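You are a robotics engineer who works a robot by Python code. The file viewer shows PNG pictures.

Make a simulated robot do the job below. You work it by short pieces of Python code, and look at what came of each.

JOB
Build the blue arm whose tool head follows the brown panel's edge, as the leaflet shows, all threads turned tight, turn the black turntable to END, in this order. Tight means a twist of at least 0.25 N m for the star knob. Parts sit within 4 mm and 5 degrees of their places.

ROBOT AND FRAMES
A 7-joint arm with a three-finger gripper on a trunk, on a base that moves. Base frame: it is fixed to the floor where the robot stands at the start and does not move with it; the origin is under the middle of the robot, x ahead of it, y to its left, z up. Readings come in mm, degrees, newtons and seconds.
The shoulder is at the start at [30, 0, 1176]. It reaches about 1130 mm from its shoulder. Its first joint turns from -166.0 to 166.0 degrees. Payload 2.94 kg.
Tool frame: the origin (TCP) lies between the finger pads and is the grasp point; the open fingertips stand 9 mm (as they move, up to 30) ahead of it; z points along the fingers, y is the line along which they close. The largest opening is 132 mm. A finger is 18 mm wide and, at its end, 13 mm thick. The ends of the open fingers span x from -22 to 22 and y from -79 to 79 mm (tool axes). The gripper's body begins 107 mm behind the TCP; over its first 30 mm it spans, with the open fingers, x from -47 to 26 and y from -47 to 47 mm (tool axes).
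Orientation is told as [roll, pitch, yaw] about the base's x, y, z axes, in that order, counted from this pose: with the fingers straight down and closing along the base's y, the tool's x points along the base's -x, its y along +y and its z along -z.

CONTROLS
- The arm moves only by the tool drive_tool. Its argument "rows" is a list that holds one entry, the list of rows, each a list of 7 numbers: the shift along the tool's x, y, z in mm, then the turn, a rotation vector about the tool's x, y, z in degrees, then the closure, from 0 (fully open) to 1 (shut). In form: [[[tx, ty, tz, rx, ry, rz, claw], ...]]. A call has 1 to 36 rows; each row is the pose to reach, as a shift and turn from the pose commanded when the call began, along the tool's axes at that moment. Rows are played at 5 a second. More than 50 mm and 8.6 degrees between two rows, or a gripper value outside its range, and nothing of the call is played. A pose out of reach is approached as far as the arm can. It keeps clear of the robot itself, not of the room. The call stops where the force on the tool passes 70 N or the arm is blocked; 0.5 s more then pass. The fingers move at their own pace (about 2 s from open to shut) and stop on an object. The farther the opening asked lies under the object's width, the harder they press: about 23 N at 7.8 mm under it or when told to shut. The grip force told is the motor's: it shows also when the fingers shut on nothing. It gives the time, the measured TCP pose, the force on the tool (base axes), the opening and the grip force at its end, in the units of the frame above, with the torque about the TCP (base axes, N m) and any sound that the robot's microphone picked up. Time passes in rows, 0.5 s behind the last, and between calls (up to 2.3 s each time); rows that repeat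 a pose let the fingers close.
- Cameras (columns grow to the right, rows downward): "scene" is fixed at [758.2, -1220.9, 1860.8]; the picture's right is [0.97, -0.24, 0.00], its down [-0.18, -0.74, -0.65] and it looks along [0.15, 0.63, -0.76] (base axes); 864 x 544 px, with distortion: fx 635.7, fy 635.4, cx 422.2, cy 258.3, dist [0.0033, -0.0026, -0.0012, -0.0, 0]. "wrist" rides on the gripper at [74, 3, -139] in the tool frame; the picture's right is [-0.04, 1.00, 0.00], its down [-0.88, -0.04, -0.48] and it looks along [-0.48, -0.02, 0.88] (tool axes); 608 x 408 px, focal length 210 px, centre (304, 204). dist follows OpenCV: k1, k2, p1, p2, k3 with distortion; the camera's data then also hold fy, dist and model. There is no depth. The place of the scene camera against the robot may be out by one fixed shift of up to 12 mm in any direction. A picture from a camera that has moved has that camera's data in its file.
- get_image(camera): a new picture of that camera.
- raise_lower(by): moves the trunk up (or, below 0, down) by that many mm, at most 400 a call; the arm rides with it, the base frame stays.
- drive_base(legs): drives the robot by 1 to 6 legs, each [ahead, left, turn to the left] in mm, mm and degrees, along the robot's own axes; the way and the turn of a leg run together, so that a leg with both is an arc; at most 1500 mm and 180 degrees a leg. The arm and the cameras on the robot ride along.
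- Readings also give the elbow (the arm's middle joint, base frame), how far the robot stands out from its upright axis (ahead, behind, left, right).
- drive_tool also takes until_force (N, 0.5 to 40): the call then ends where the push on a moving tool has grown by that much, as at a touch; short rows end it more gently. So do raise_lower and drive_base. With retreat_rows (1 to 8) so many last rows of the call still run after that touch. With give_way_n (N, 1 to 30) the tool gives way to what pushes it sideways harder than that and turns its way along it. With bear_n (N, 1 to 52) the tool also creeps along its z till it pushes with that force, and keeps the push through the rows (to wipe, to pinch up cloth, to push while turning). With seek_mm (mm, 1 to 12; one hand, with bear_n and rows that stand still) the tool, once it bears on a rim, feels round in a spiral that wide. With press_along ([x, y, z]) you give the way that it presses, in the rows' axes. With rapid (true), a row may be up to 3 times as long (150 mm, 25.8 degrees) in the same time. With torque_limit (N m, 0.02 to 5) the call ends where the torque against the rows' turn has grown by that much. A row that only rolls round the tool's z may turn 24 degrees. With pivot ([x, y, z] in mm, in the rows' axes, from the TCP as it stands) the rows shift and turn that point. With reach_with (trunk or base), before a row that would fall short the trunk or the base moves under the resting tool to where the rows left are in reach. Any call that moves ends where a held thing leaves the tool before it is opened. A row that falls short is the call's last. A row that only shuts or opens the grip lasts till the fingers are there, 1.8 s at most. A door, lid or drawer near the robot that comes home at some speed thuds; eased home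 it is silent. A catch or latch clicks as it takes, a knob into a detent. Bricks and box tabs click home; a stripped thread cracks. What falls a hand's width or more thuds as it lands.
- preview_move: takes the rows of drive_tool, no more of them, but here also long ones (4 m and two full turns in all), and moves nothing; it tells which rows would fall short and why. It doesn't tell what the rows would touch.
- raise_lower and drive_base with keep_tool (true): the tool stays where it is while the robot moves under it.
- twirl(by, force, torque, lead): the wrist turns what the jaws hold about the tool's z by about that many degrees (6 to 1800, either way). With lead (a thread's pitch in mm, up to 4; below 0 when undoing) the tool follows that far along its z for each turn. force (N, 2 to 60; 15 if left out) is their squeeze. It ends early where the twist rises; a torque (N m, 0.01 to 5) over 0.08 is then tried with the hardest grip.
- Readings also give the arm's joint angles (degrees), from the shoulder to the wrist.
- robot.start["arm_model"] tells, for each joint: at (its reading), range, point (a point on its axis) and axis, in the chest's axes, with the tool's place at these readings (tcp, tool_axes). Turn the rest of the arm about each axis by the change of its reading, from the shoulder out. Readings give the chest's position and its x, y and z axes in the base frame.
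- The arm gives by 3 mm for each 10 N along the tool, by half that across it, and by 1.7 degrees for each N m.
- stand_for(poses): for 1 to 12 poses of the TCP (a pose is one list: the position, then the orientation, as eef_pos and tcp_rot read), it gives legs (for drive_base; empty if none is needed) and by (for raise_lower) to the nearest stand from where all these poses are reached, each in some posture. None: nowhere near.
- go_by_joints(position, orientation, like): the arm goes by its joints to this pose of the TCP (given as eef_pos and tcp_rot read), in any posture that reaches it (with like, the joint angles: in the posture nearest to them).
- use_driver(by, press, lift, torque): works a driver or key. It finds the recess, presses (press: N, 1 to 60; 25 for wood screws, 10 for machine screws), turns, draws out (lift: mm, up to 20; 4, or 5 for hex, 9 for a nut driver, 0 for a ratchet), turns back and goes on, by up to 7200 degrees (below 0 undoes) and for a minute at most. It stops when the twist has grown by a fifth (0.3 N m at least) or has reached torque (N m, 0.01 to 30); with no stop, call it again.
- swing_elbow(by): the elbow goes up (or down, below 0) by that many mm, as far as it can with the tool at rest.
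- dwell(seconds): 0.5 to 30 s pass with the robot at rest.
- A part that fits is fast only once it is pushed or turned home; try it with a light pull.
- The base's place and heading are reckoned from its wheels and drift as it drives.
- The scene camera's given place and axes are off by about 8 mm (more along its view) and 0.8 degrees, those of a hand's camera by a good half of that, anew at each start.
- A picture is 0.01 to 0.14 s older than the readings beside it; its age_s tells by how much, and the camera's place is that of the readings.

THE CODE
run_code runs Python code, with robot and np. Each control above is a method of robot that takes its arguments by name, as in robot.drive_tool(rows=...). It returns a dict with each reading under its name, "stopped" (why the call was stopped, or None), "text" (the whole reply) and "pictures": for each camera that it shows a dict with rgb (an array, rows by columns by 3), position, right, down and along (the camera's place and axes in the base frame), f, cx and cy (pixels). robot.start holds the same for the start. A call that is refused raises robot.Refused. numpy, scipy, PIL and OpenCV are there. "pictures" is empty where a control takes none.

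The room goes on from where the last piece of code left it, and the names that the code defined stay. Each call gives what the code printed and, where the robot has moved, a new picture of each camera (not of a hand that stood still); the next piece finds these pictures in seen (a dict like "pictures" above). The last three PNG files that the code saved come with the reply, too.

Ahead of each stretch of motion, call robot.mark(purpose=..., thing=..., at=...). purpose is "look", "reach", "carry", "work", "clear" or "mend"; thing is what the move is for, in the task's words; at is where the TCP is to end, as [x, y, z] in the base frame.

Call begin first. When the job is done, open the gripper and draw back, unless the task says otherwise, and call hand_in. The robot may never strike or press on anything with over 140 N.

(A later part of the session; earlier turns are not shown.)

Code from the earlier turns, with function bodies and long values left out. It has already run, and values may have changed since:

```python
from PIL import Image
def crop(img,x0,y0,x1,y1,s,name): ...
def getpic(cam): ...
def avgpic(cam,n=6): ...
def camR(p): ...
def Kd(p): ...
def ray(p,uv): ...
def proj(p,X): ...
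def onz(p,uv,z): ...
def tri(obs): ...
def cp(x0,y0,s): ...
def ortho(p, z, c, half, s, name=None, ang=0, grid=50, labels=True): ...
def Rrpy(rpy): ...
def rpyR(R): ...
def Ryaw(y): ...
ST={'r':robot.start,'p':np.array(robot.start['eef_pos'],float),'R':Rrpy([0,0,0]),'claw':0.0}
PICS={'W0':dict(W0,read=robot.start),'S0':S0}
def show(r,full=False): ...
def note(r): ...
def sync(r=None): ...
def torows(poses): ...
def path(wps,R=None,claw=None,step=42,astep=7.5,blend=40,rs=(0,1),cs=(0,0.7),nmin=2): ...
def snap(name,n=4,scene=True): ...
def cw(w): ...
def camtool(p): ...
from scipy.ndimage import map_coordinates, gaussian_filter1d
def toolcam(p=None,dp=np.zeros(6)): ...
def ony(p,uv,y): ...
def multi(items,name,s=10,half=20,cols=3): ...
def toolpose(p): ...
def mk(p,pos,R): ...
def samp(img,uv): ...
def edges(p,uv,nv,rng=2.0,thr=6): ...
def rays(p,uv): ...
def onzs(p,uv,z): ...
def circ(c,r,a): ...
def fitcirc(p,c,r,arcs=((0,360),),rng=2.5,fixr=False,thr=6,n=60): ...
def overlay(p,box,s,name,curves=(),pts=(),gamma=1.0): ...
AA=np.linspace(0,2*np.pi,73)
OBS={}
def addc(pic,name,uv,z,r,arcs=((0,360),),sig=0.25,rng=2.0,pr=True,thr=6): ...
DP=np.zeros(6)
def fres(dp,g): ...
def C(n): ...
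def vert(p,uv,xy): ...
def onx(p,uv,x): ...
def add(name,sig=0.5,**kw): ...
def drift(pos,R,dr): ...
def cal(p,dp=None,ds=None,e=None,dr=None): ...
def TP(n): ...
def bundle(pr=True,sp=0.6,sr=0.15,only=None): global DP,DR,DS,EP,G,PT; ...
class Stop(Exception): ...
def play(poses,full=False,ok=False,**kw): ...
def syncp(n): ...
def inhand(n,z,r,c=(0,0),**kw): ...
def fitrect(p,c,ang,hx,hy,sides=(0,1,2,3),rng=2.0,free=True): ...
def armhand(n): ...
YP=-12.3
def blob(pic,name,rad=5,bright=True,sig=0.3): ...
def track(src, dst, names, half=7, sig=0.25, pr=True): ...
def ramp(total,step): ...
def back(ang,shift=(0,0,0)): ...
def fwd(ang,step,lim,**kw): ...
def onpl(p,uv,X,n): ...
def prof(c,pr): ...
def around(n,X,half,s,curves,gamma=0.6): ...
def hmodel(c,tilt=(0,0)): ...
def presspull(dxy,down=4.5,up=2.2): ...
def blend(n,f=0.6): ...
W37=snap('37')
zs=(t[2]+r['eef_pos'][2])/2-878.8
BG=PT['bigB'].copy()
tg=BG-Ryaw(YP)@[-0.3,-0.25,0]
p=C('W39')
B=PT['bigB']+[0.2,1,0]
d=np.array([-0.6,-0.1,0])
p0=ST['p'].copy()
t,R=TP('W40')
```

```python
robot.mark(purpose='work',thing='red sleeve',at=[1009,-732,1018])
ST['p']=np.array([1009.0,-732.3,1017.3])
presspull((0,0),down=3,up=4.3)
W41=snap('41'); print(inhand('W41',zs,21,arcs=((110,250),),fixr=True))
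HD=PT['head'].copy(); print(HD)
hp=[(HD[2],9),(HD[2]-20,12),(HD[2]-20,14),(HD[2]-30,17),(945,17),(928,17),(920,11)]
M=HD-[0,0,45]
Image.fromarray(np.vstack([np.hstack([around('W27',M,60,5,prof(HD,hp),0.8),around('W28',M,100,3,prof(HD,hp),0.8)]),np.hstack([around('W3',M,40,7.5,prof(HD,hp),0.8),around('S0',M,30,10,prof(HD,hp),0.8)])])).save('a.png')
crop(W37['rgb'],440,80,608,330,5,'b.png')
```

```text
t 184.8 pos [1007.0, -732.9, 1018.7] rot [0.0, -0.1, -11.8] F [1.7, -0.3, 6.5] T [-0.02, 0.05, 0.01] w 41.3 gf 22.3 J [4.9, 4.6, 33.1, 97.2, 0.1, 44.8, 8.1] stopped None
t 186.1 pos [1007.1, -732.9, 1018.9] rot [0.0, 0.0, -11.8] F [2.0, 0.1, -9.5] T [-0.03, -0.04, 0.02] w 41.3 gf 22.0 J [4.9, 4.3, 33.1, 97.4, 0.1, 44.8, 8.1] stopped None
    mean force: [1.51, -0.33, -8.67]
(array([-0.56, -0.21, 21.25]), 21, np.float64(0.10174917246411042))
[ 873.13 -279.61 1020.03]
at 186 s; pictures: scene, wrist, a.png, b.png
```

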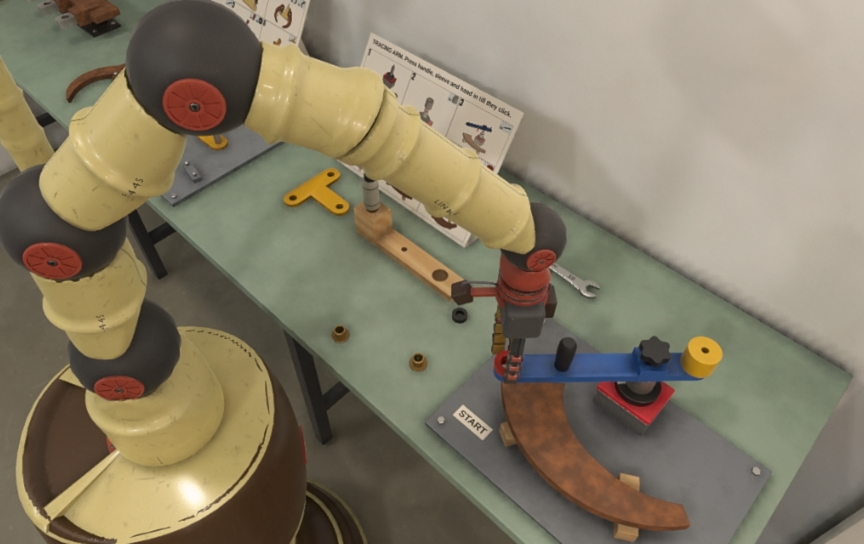

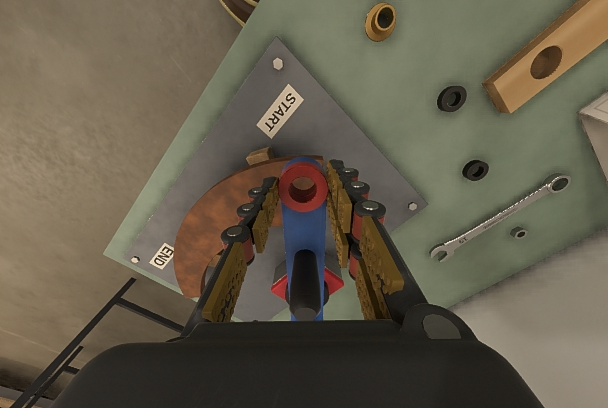

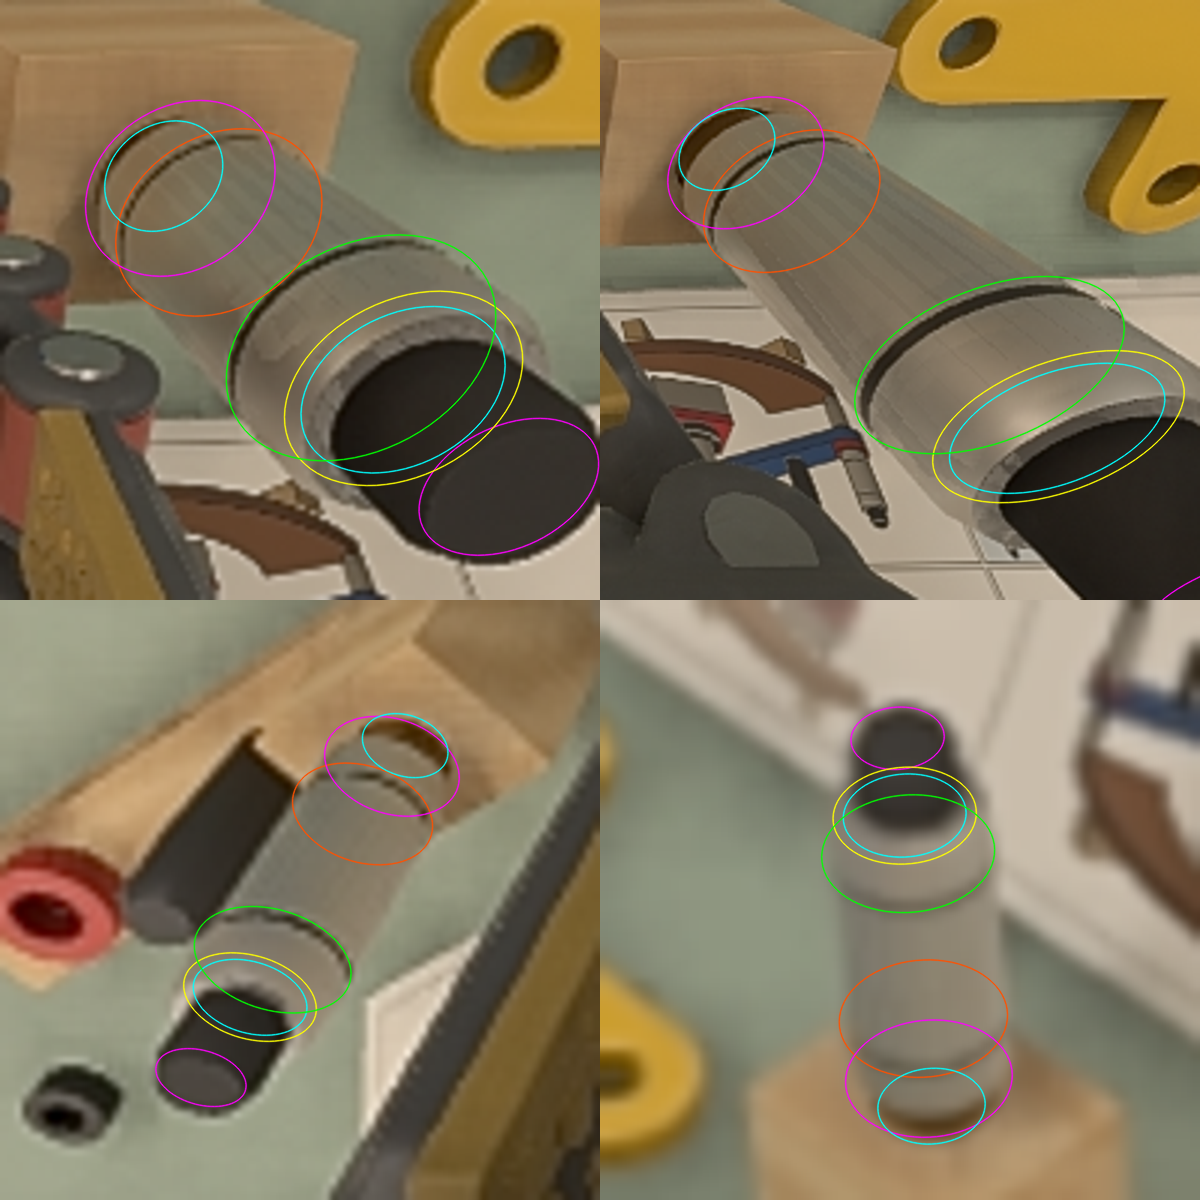

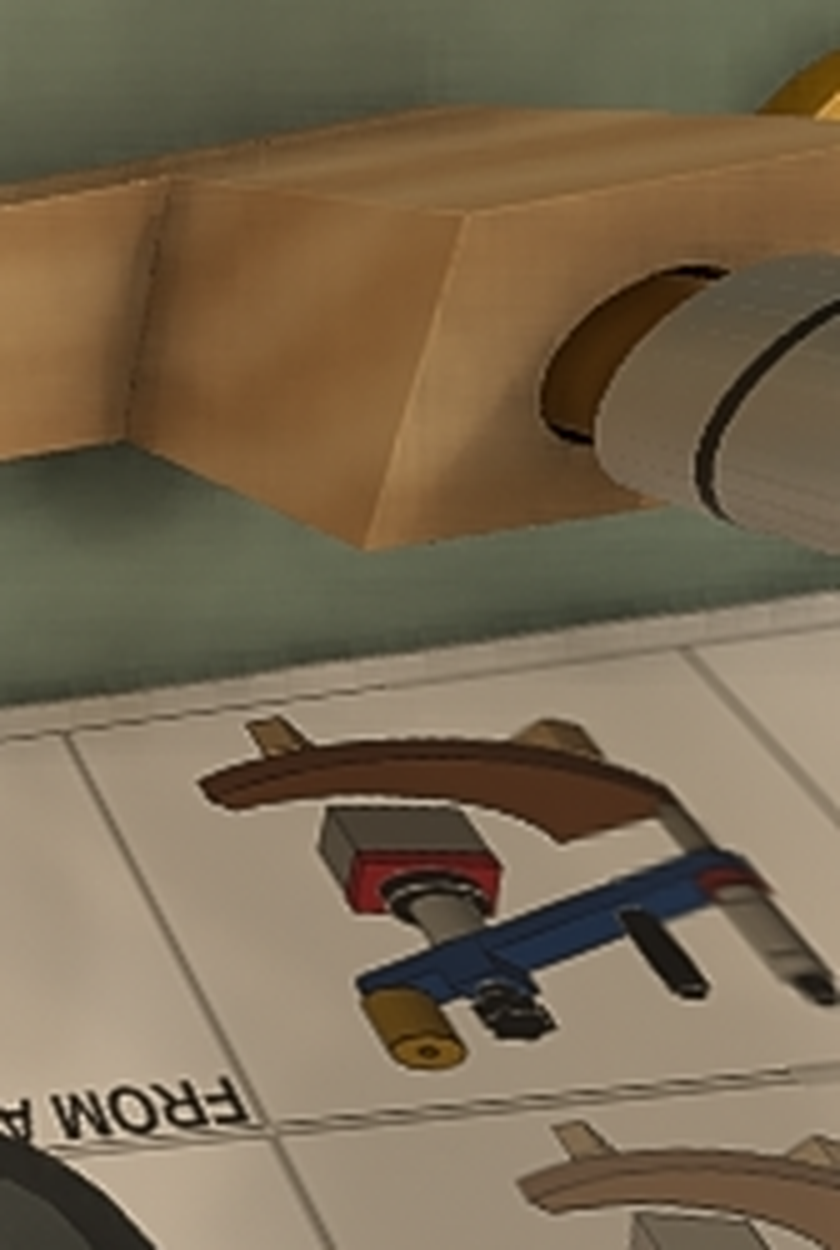

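```python
robot.mark(purpose='clear',thing='red sleeve',at=[1009,-732,1060])
p0=ST['p']-[0,0,3.6]
r=play([(p0,ST['R'],1.0),(p0,ST['R'],cw(56))])
ST['p']=np.array([1008.3,-732.4,1018.0]); ST['R']=Rrpy([0.07,0.0,-11.9]); p0=ST['p'].copy()
robot.mark(purpose='reach',thing='tool head',at=[873,-280,989])
r=play(path([[p0[0],p0[1],1085],[HD[0],HD[1],1100],[HD[0],HD[1],1060]],R=Ryaw(32.6),blend=45,step=45,rs=(0.12,0.85)))
W42=snap('42')
p=C('W42'); print(TP('W42')[0],rpyR(TP('W42')[1]))
overlay(p,(0,0,608,408),2.3,'a.png',[],[proj(p,[PT[k] for k in ['T1','T2','T3','ring1','ring2','rk1','rk2','boltFL']])]);
hp=[(HD[2],9),(1003,13.5),(990,16),(926,16)]
overlay(p,(264,120,344,220),10,'b.png',prof(HD,hp),gamma=0.7)
crop(PICS['S42']['rgb'],480,280,740,450,5,'c.png')
```

```text
t 187.8 pos [1006.8, -732.5, 1018.5] rot [-0.1, 0.1, -12.4] F [0.0, 0.5, 0.6] T [-0.02, 0.02, 0.01] w 56.1 gf 0.0 J [4.8, 4.5, 33.1, 97.3, 0.0, 44.9, 8.8] stopped None
t 191.2 pos [875.6, -279.7, 1058.0] rot [-0.3, 0.5, 32.3] F [-0.8, -0.3, 0.3] T [0.0, 0.0, 0.02] w 56.5 gf 0.0 J [-46.8, 9.9, 28.4, 88.8, -0.2, 53.0, 15.8] stopped None
[ 876.55 -279.08 1058.25] [-0.18  0.44 32.29]
at 191 s; pictures: scene, wrist, a.png, b.png, c.png
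```

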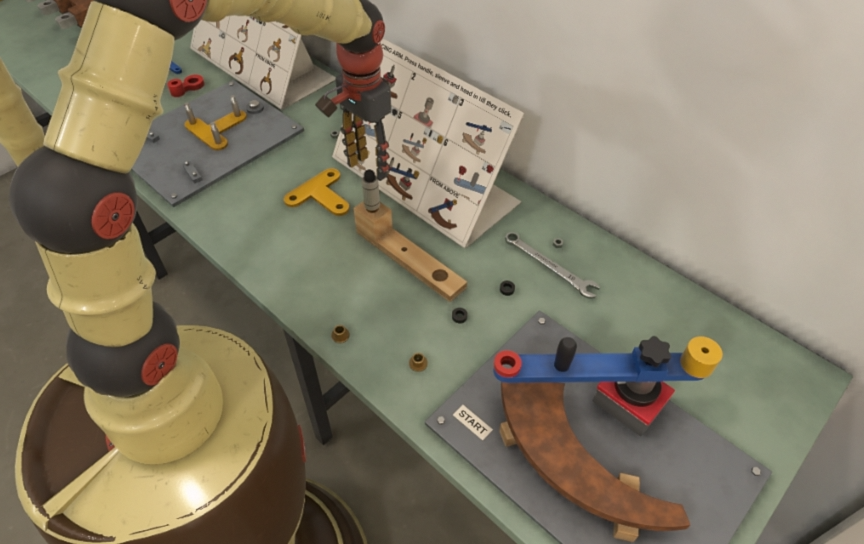

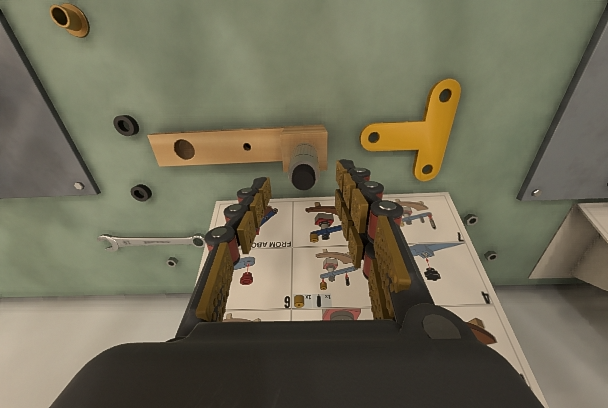

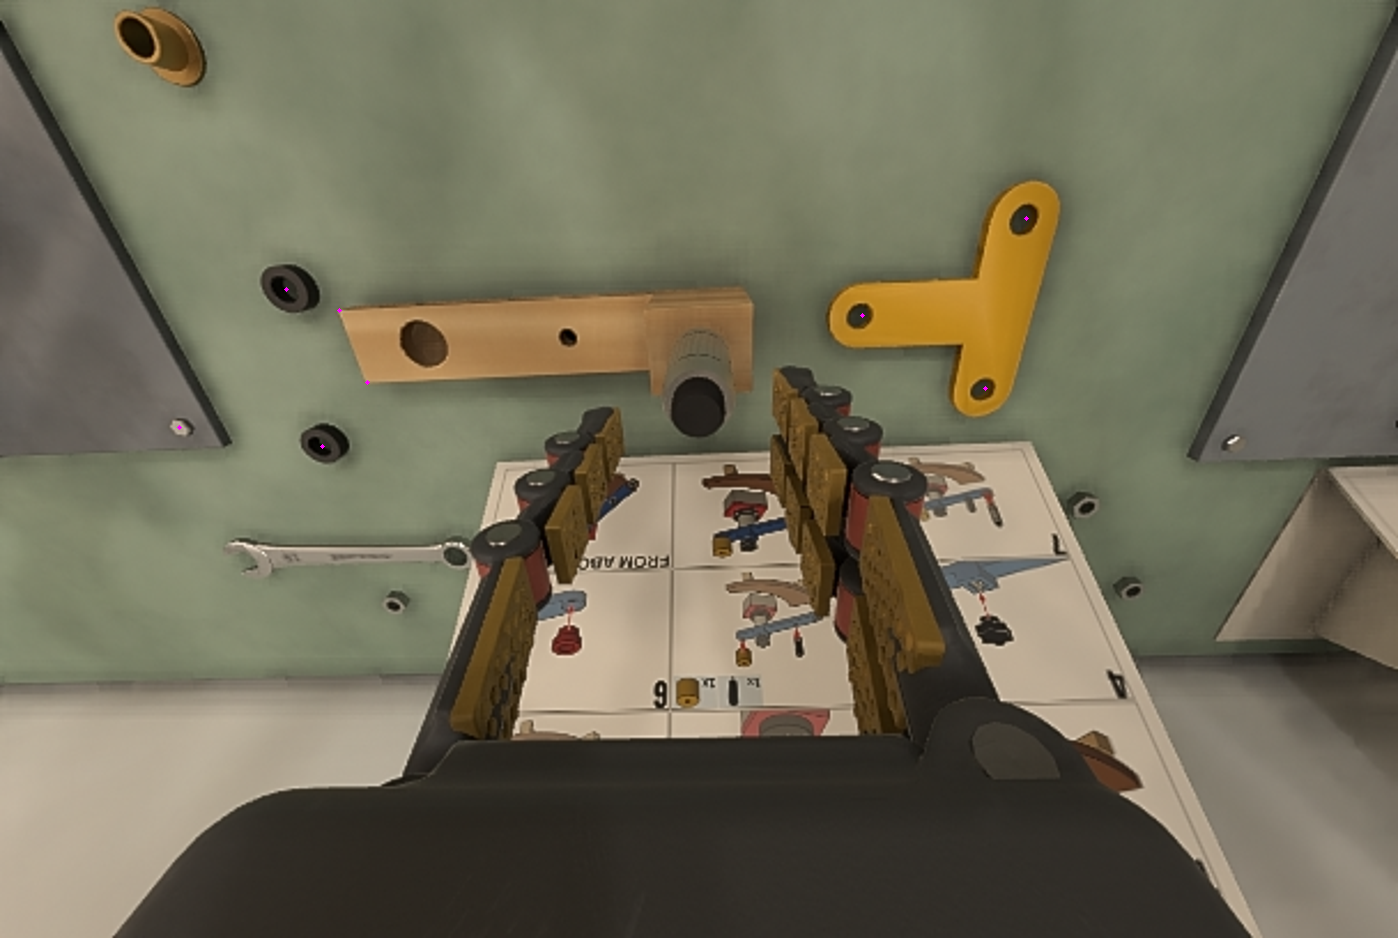

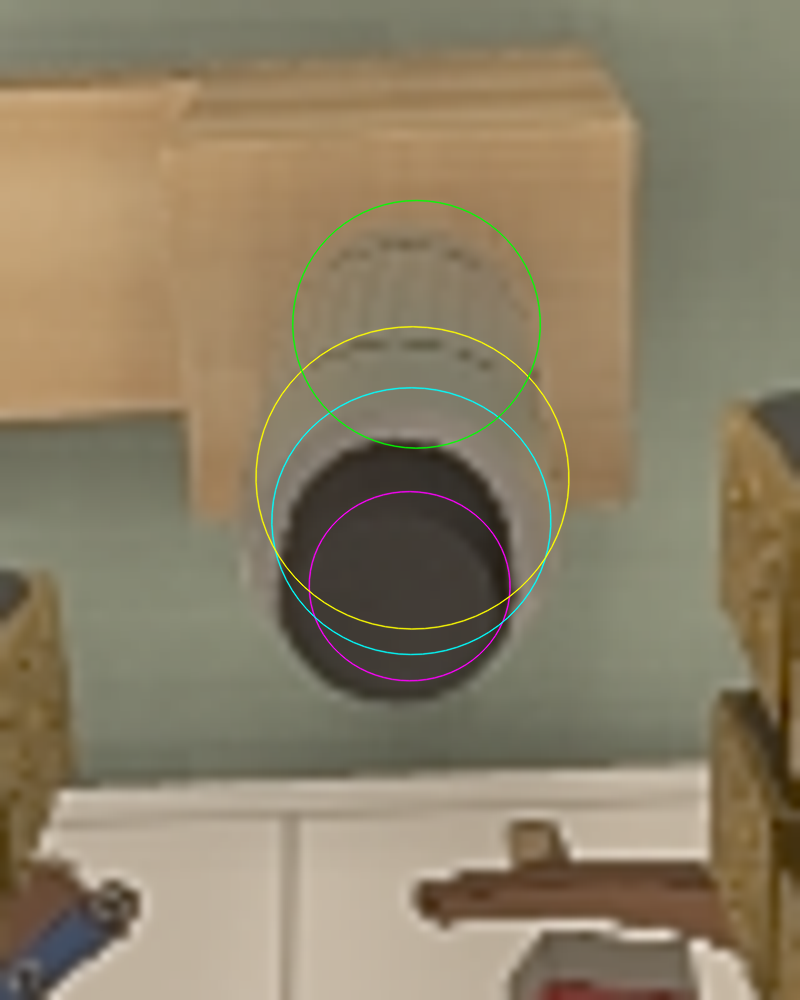

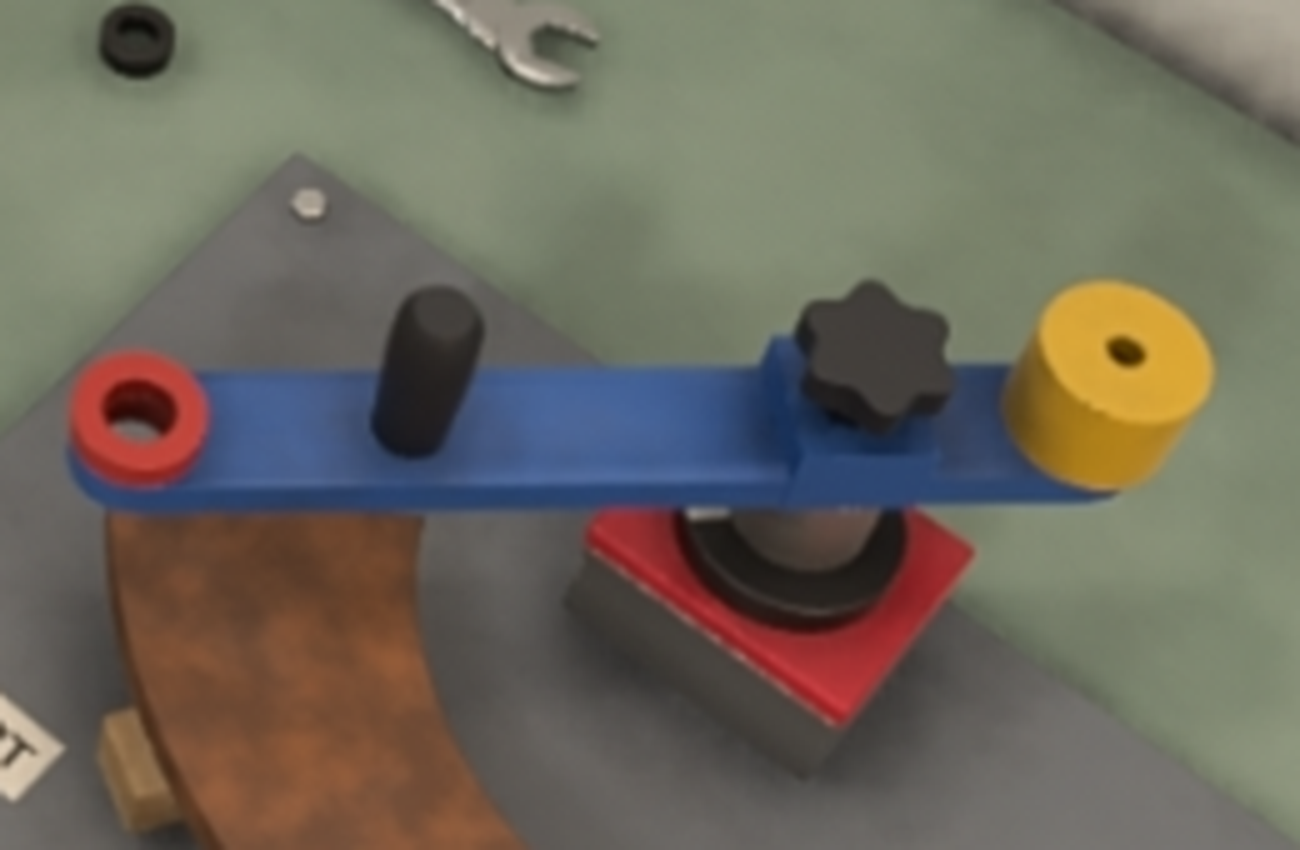

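```python
for k,rr in (('T1',8.4),('T2',8.4),('T3',8.4)):
    addc('W42',k,proj(C('W42'),PT[k])[0]-[1,0],PT[k][2],rr)
blob('W42','boltFL',4); add('head',sig=0.3,W42=cp(264,120,10)(396,605))
bundle(pr=['head'],only=['W42'])
HD=PT['head'].copy(); c=onz(C('W42'),OBS[('W42','head')][0],HD[2]); print(c,TP('W42')[0],rpyR(TP('W42')[1]))
blend('W42',0.7); ST['R']=Rrpy([-0.12,0.28,32.45])
tg=np.array([c[0],c[1],989.])
r=play(path([tg+[0,0,50],tg],R=Ryaw(32.6),step=14,blend=8))
W43=snap('43'); t,R=TP('W43'); print(t,rpyR(R)); zh=(t[2]+r['eef_pos'][2])/2-HD[2]
print(inhand('W43',zh,9.2,arcs=((110,250),)))
def hdm(c,tilt=(0,0)): return [circ([c[0]+tilt[0]*dz,c[1]+tilt[1]*dz,zh+dz],r,AA) for dz,r in ((0,9.2),(17,13.5),(30,16),(75,16),(94,16))]
overlay(toolcam(W43,DP),(254,140,354,250),9,'b.png',hdm((0,0)),gamma=0.7);
```

```text
W42 T1 [ 716.85 -139.87  856.71] r 8.49 e 0.14 n 60 shift [0.06 0.92]
W42 T2 [809.49 -81.04 856.91] r 8.47 e 0.17 n 60 shift [0.07 0.61]
W42 T3 [ 813.82 -190.87  856.73] r 8.59 e 0.15 n 60 shift [0.17 0.41]
W42 boltFL [ 77.35 185.62] None
DP [-2.12  2.28  0.73  0.36  0.2  -0.33] [0.3  0.17 0.82 0.05 0.06 0.05]
DS [  3.22  11.56 -17.73   0.28   0.23  -0.11] DR [ 0.37 -1.2   0.69] [1.1 0.7 0.1]
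W42 {'T1': (0.0, -0.1), 'T2': (0.0, -0.0), 'T3': (0.1, 0.2), 'boltFL': (-0.1, 0.1), 'head': (0.1, -0.2)}
{'W42': array([-1.16,  0.23,  0.16,  0.03, -0.03,  0.05])}
head [ 873.78 -279.6  1020.16] [0.47 0.51 1.04]
[ 874.01 -279.55 1020.16] [ 875.38 -278.86 1058.42] [-0.17  0.4  32.34]
t 193.1 pos [874.1, -279.0, 988.4] rot [0.2, 0.0, 32.4] F [-0.3, 0.0, 0.2] T [0.04, 0.0, -0.01] w 56.0 gf 0.1 J [-46.7, 13.2, 32.0, 89.5, 0.2, 45.0, 15.5] stopped None
[ 875.32 -278.5   988.63] [ 0.19  0.04 32.22]
(array([  1.07,  -0.17, -31.64]), np.float64(9.328299636996737), np.float64(0.07892049061806716))
at 193 s; pictures: scene, wrist, b.png
```

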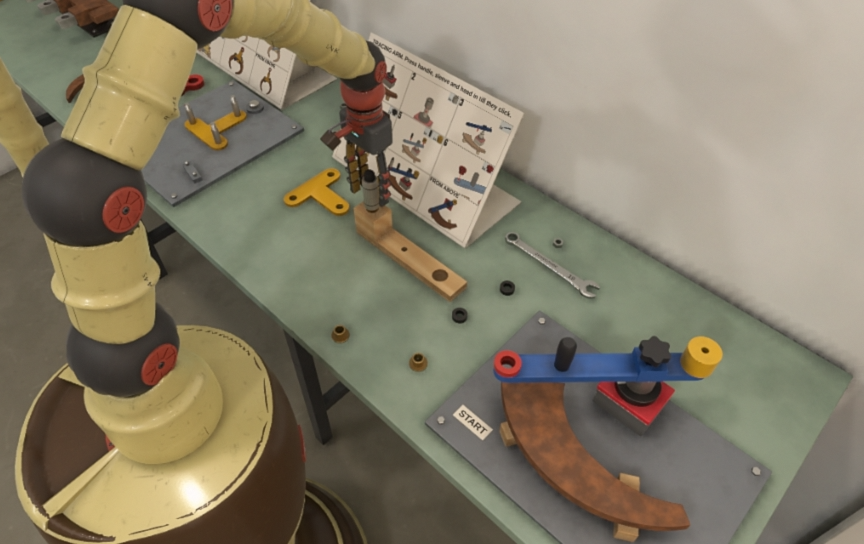

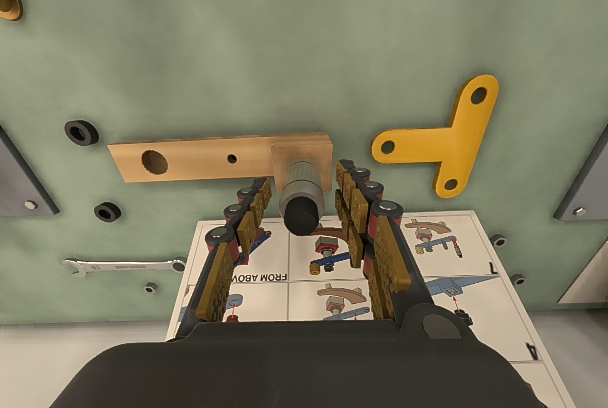

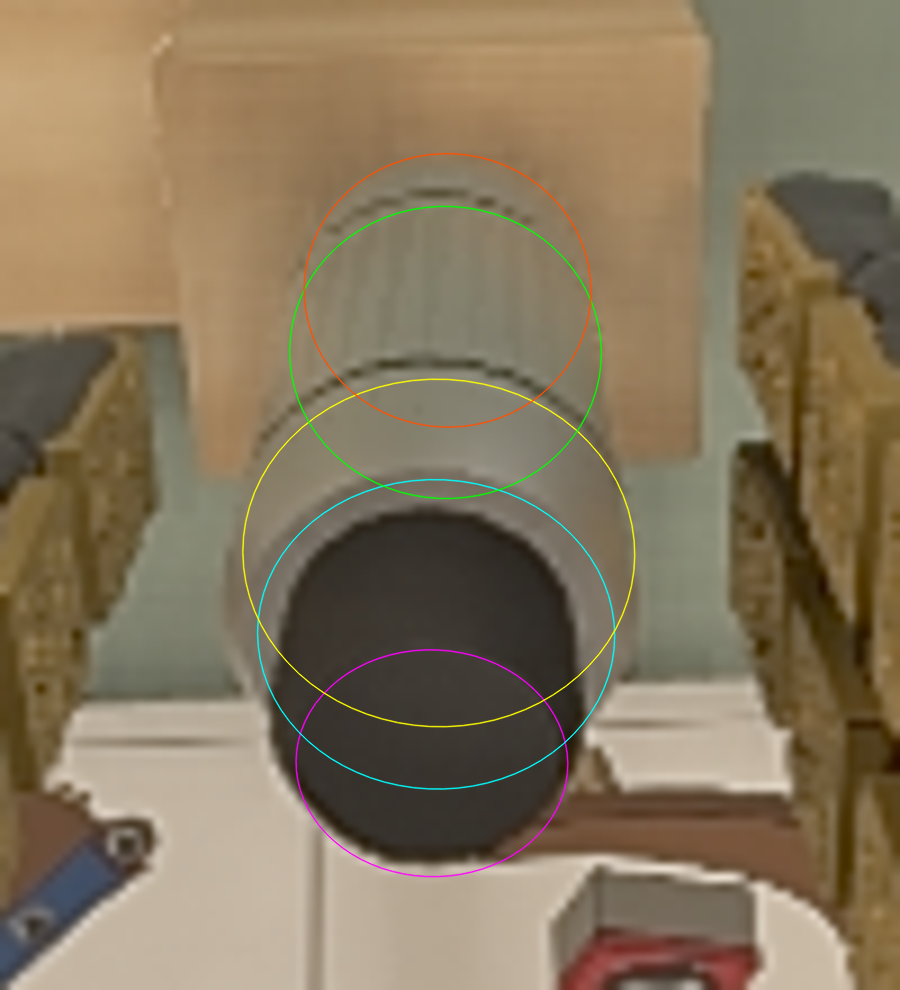

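```python
tg=ST['p']+ST['R']@[0.6,-0.2,0]
r=play([(tg,ST['R'],cw(48)),(tg,ST['R'],1.0)])
W44=snap('44'); t,R=TP('W44'); print(t,rpyR(R))
def ringfit(n,z,r=16,c=(0.5,0)):
    T=toolcam(PICS[n],DP); a=np.radians(np.linspace(-50,50,41)); g=np.asarray(PICS[n]['rgb'],float).mean(2); best=None
    for dx in np.arange(-3,3.01,0.1):
        for dy in np.arange(-2.5,2.51,0.25):
            v=[]
            for dr in (0,-1.2,1.2):
                uv=proj(T,circ([c[0]+dx,c[1]+dy,z],r+dr,a)); v.append(map_coordinates(g,[uv[:,1],uv[:,0]],order=1).mean())
            s=v[0]-(v[1]+v[2])/2
            if best is None or s<best[0]: best=(s,c[0]+dx,c[1]+dy)
    return np.array(best)
def headfit(n): print(n,'top',inhand(n,zh,9.3,c=(0.5,0),arcs=((110,250),),fixr=True)[0],'ring1',ringfit(n,zh+32),'ring2',ringfit(n,zh+77))
headfit('W43'); headfit('W44')
overlay(toolcam(W44,DP),(254,140,354,250),9,'b.png',gamma=0.7);
```

```text
t 195.0 pos [873.1, -278.8, 988.1] rot [0.1, -0.5, 32.3] F [1.4, -0.4, 0.6] T [-0.03, -0.06, -0.04] w 31.1 gf 22.7 J [-46.9, 12.7, 32.2, 89.9, -0.2, 44.4, 16.0] stopped None
[ 874.03 -279.41  988.92] [ 0.04 -0.4  32.23]
W43 top [  1.06  -0.19 -31.64] ring1 [-35.15   0.7   -0.5 ] ring2 [-16.96   0.7   -1.  ]
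W44 top [ -0.23   0.58 -31.64] ring1 [-34.7   -0.4    0.25] ring2 [-18.37  -0.2    0.  ]
at 195 s; pictures: scene, wrist, b.png
```

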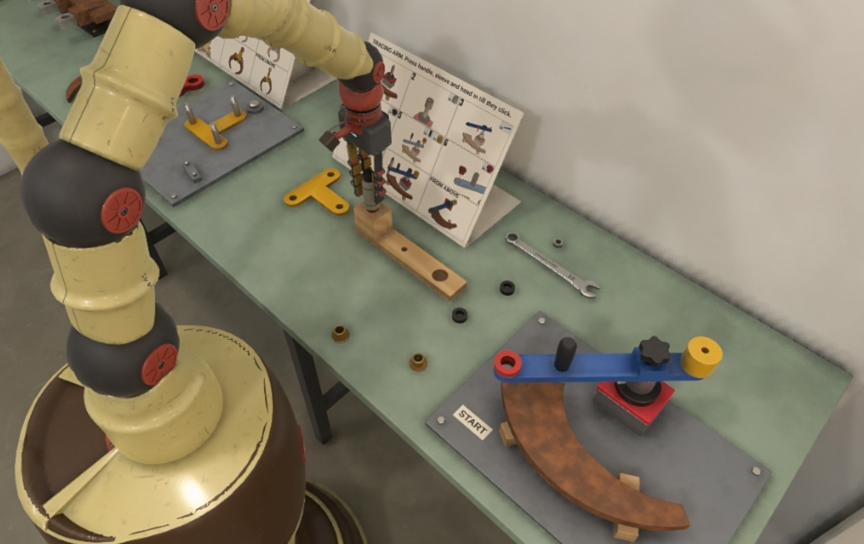

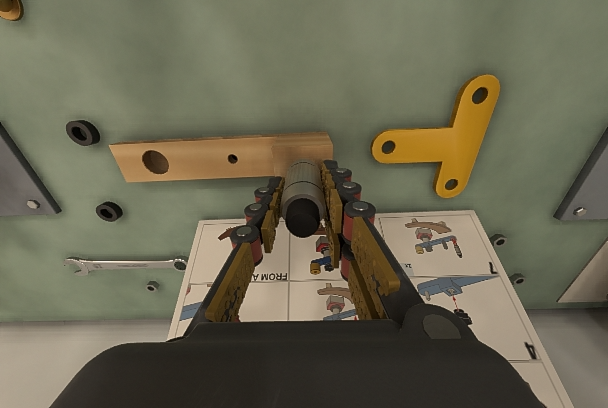

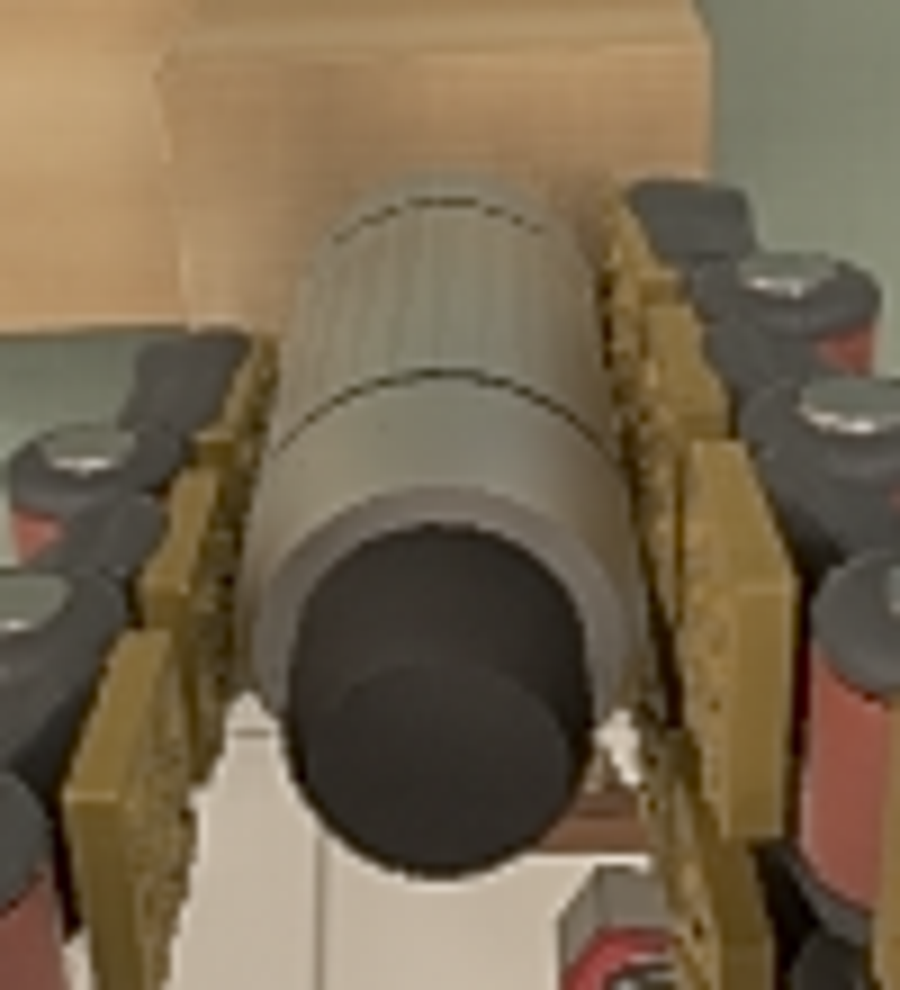

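```python
BG=np.array([1009.3,-732.5,0])
robot.mark(purpose='carry',thing='tool head',at=[1009,-732,1060])
ST['p']=np.array([873.6,-279.3,988.7]); ST['R']=Rrpy([0.08,-0.15,32.35]); p0=ST['p'].copy()
ps=path([p0+[0,0,135],[950,-540,1175],BG+[0,0,1178],BG+[0,0,1153]],R=Ryaw(YP),blend=50,step=25,rs=(0.22,0.88)); print(len(ps))
r=play(ps)
W45=snap('45'); t,R=TP('W45'); print(t,rpyR(R)); headfit('W45')
p=C('W45')
overlay(p,(254,110,354,250),8,'b.png',[circ(BG+[0,0,997.2],21,AA),circ(BG+[0,0,997.2],11.5,AA)])
crop(PICS['S45']['rgb'],460,270,580,400,9,'c.png')
```

```text
27
t 200.8 pos [1010.4, -733.6, 1152.0] rot [0.1, 0.0, -12.4] F [-0.8, 0.6, -3.2] T [-0.02, 0.02, 0.0] w 31.1 gf 22.8 J [4.9, -0.6, 25.1, 94.2, 0.0, 61.1, 8.6] stopped None
[1009.99 -732.84 1153.28] [  0.02   0.02 -12.29]
W45 top [  0.25   0.42 -31.64] ring1 [-29.67  -0.2    0.25] ring2 [-15.88  -0.2    0.  ]
at 201 s; pictures: scene, wrist, b.png, c.png
```

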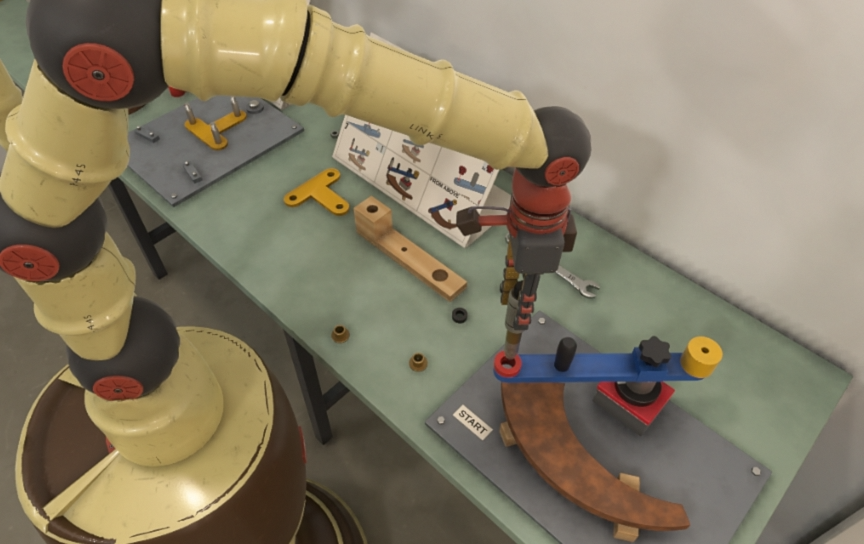

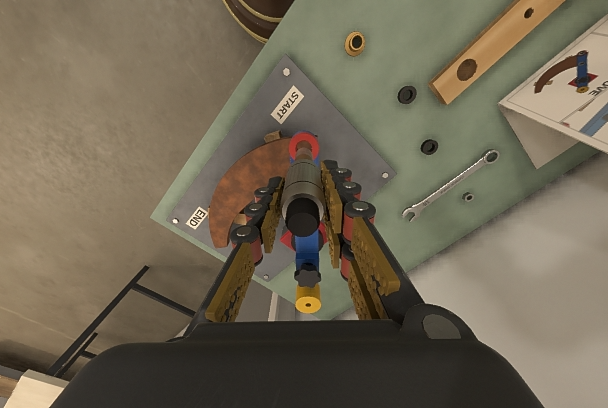

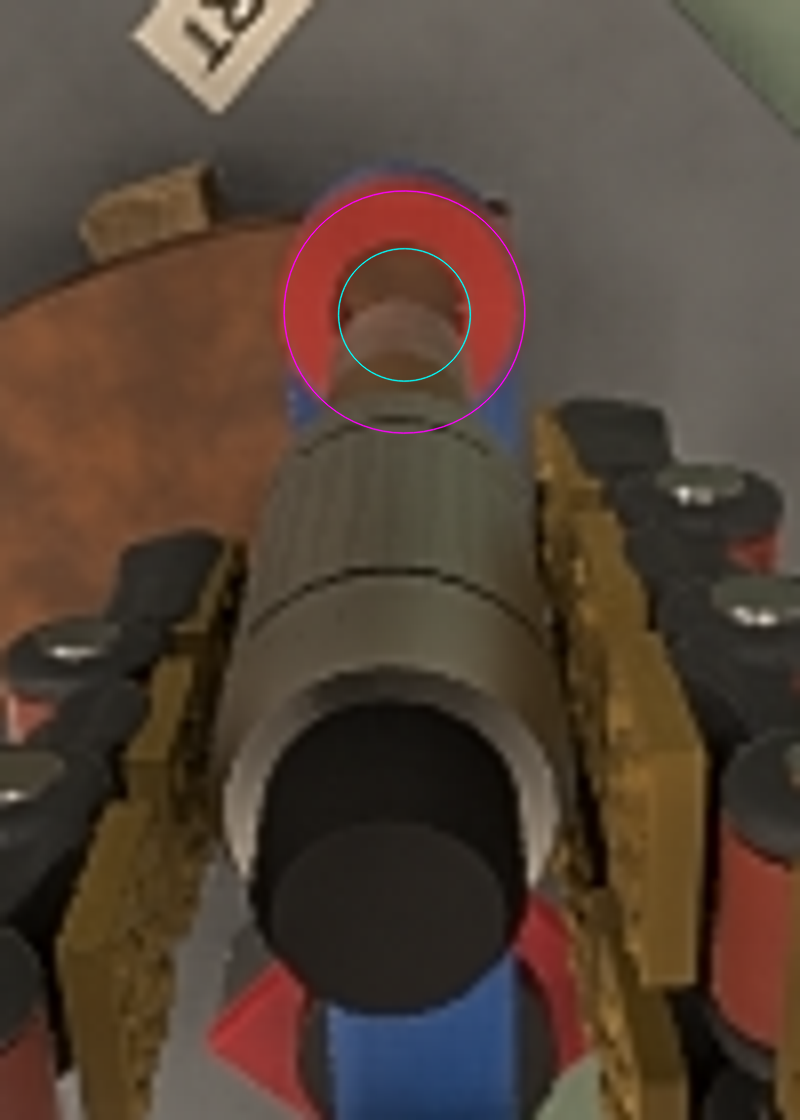

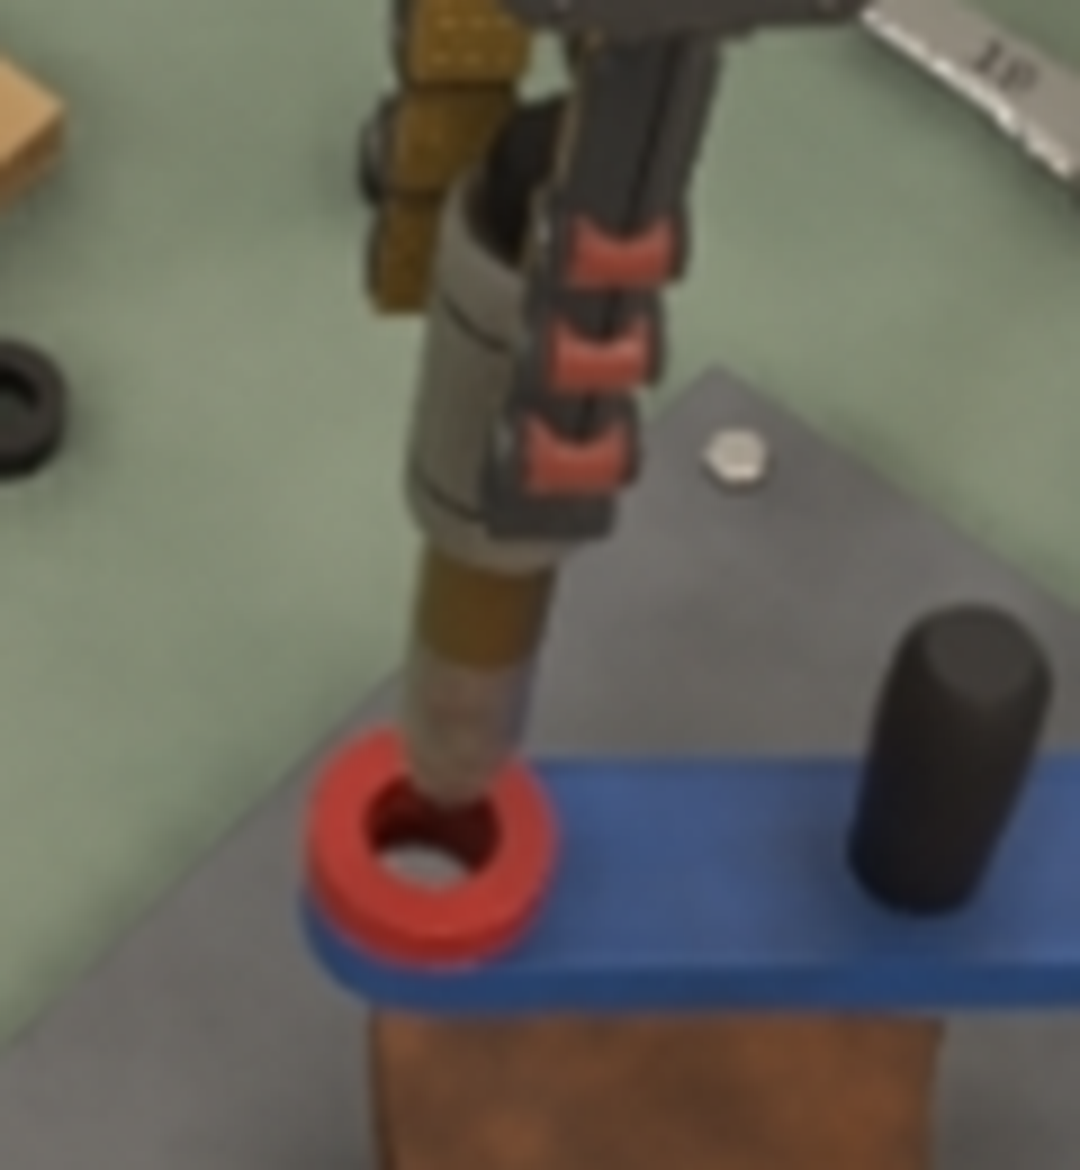

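```python
p=C('W45'); c1=fitcirc(p,BG+[-0.5,-0.3,997.2],11.6,arcs=((95,240),),fixr=True,rng=1.5); c2=fitcirc(p,BG+[-0.5,-0.3,986],21,arcs=((100,235),),fixr=True,rng=1.5)
t,R=TP('W45'); ax=t+R@[-0.3,-0.1,100]; print(c1[:3],c2[:3],ax)
d=(c1[0]+c2[0])/2-ax; d[2]=0; print(d)
assert np.linalg.norm(d)<3
syncp('W45'); p0=ST['p'].copy(); d*=0.9
r=play(path([p0+d+[0,0,-10],[p0[0]+d[0],p0[1]+d[1],1052]],step=5,blend=2),ok=True,until_force=8)
W46=snap('46'); t,R=TP('W46'); print(t,rpyR(R)); headfit('W46')
overlay(C('W46'),(254,110,354,250),8,'b.png')
crop(PICS['S46']['rgb'],460,290,580,420,9,'c.png')
```

```text
(array([1008.09, -733.44,  997.2 ]), 11.6, np.float64(0.15646902748038194)) (array([1009.04, -734.47,  986.  ]), 21, np.float64(0.40849238131703913)) [1010.24 -732.96 1053.28]
[-1.68 -1.    0.  ]
at [1010.2  -733.22 1152.64] [  0.02   0.02 -12.29]
t 205.7 pos [1009.1, -734.0, 1053.8] rot [0.1, 0.0, -12.4] F [-1.6, -0.8, 1.8] T [0.02, 0.04, 0.03] w 31.1 gf 22.7 J [5.0, 2.8, 30.8, 97.0, 0.1, 49.2, 8.5] stopped None
[1008.96 -733.49 1054.28] [  0.15   0.09 -12.36]
W46 top [  0.16   0.53 -31.64] ring1 [-29.08  -0.2    0.25] ring2 [-15.52  -0.3    0.25]
at 206 s; pictures: scene, wrist, b.png, c.png
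```

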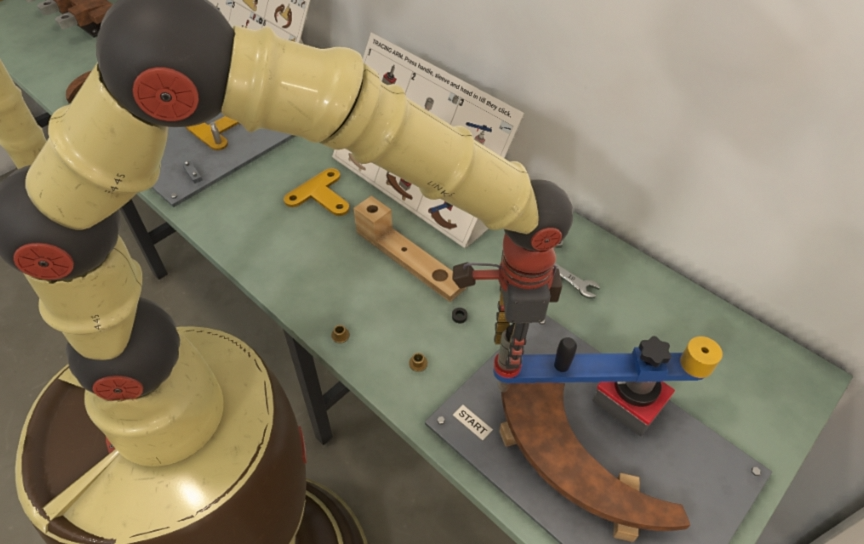

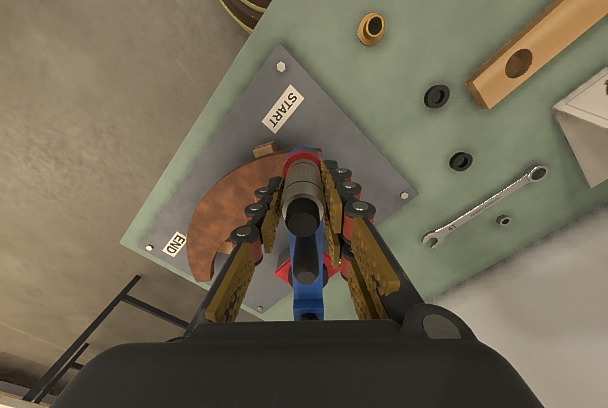

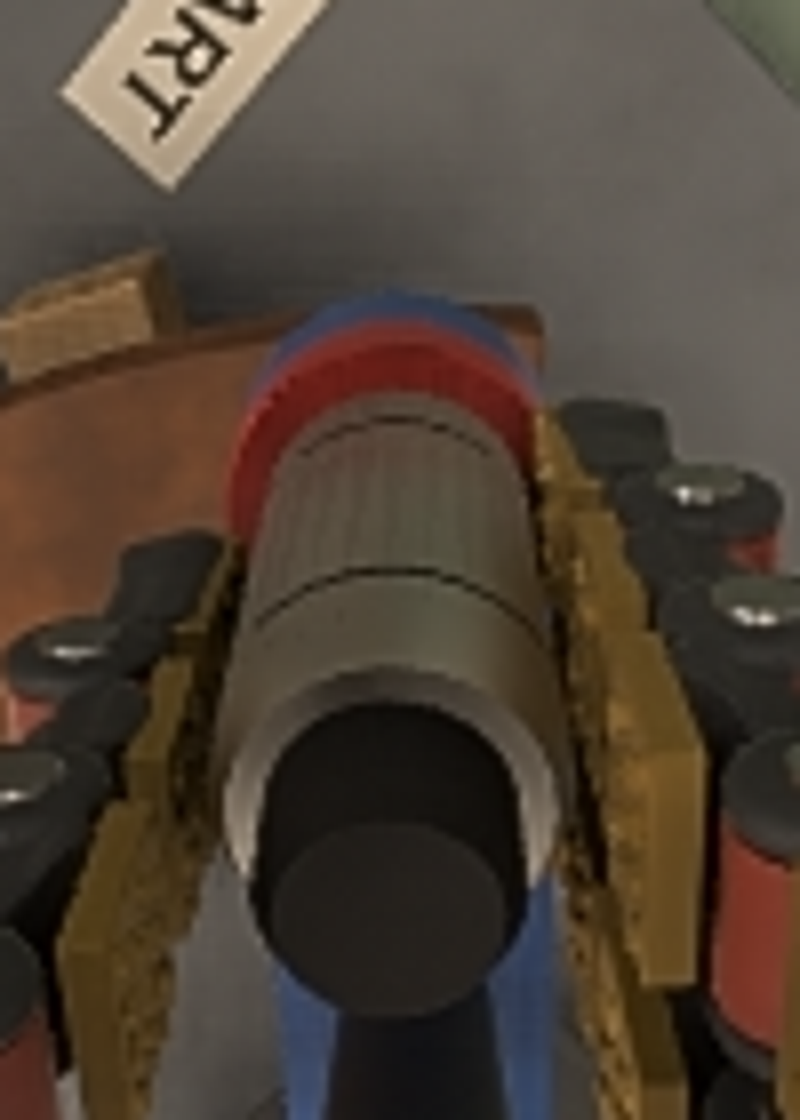

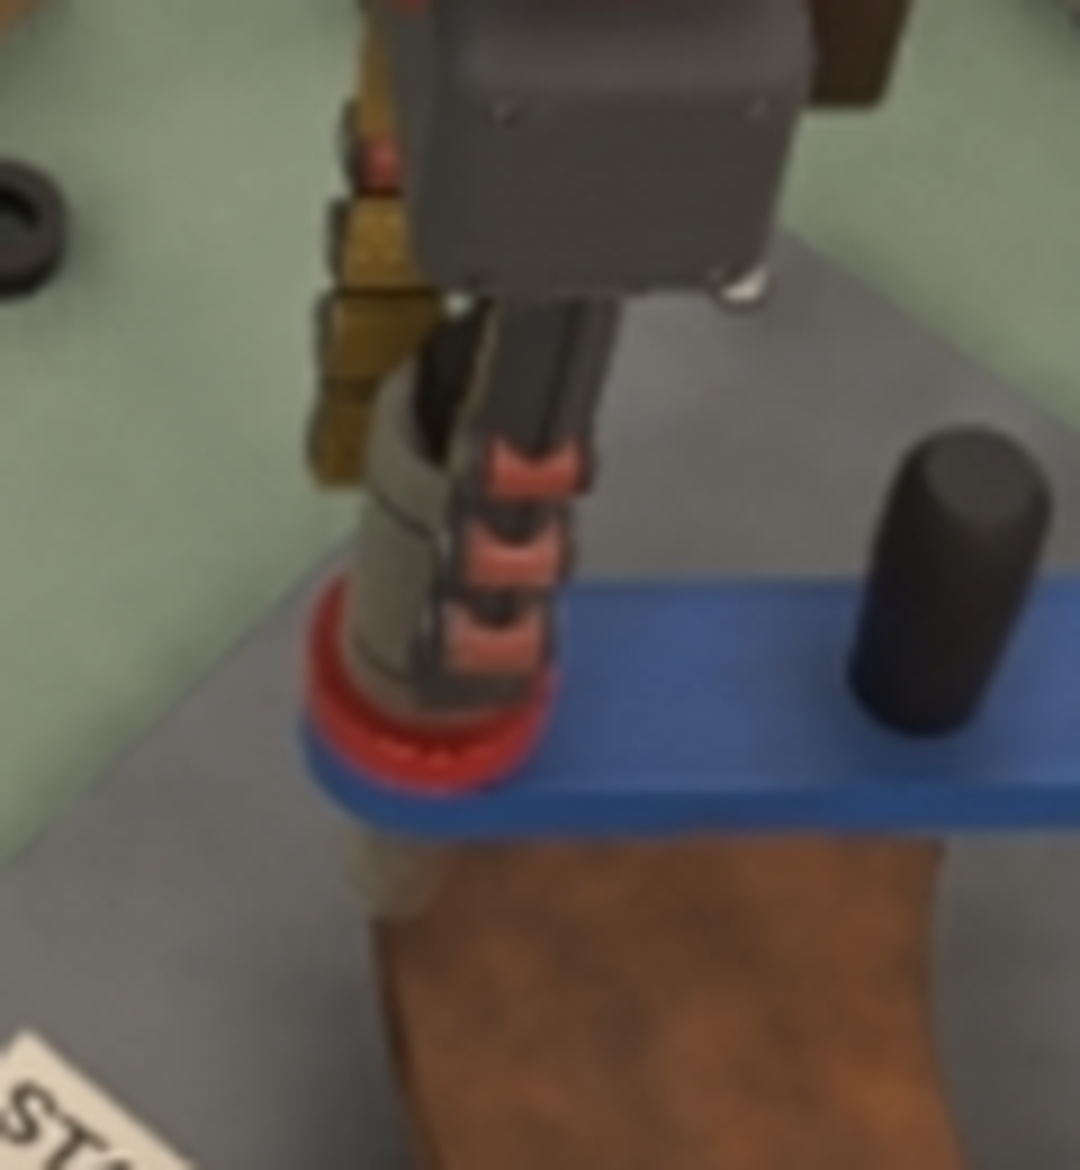

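```python
robot.mark(purpose='work',thing='tool head',at=[1009,-733,1052])
p0=ST['p'].copy()
r=play([(p0+[0,0,-z],ST['R'],1.0) for z in np.arange(1.5,12.1,1.5)],ok=True,until_force=12)
W47=snap('47'); t,R=TP('W47'); print(t,rpyR(R)); headfit('W47')
crop(PICS['S47']['rgb'],460,290,580,420,9,'c.png')
```

```text
t 207.5 pos [1008.0, -733.4, 1053.3] rot [0.1, 0.0, -12.4] F [-1.2, 0.1, -0.5] T [0.05, 0.02, 0.04] w 31.1 gf 22.7 J [5.0, 2.9, 30.9, 97.0, 0.1, 49.1, 8.4] stopped stopped in row 6: the force on the tool changed by as much as was asked; the commanded pose now lies on the row's line, as far along as the tool got
    heard: snap | stopped in row 6: the force on the tool changed by as much as was asked; the commanded pose now lies on the row's line, as far along as the tool got
[1007.81 -732.7  1053.46] [  0.08   0.11 -12.25]
W47 top [  0.17   0.5  -31.64] ring1 [-28.78  -0.2    0.25] ring2 [-15.5   -0.3    0.25]
at 207 s; pictures: scene, wrist, c.png
```

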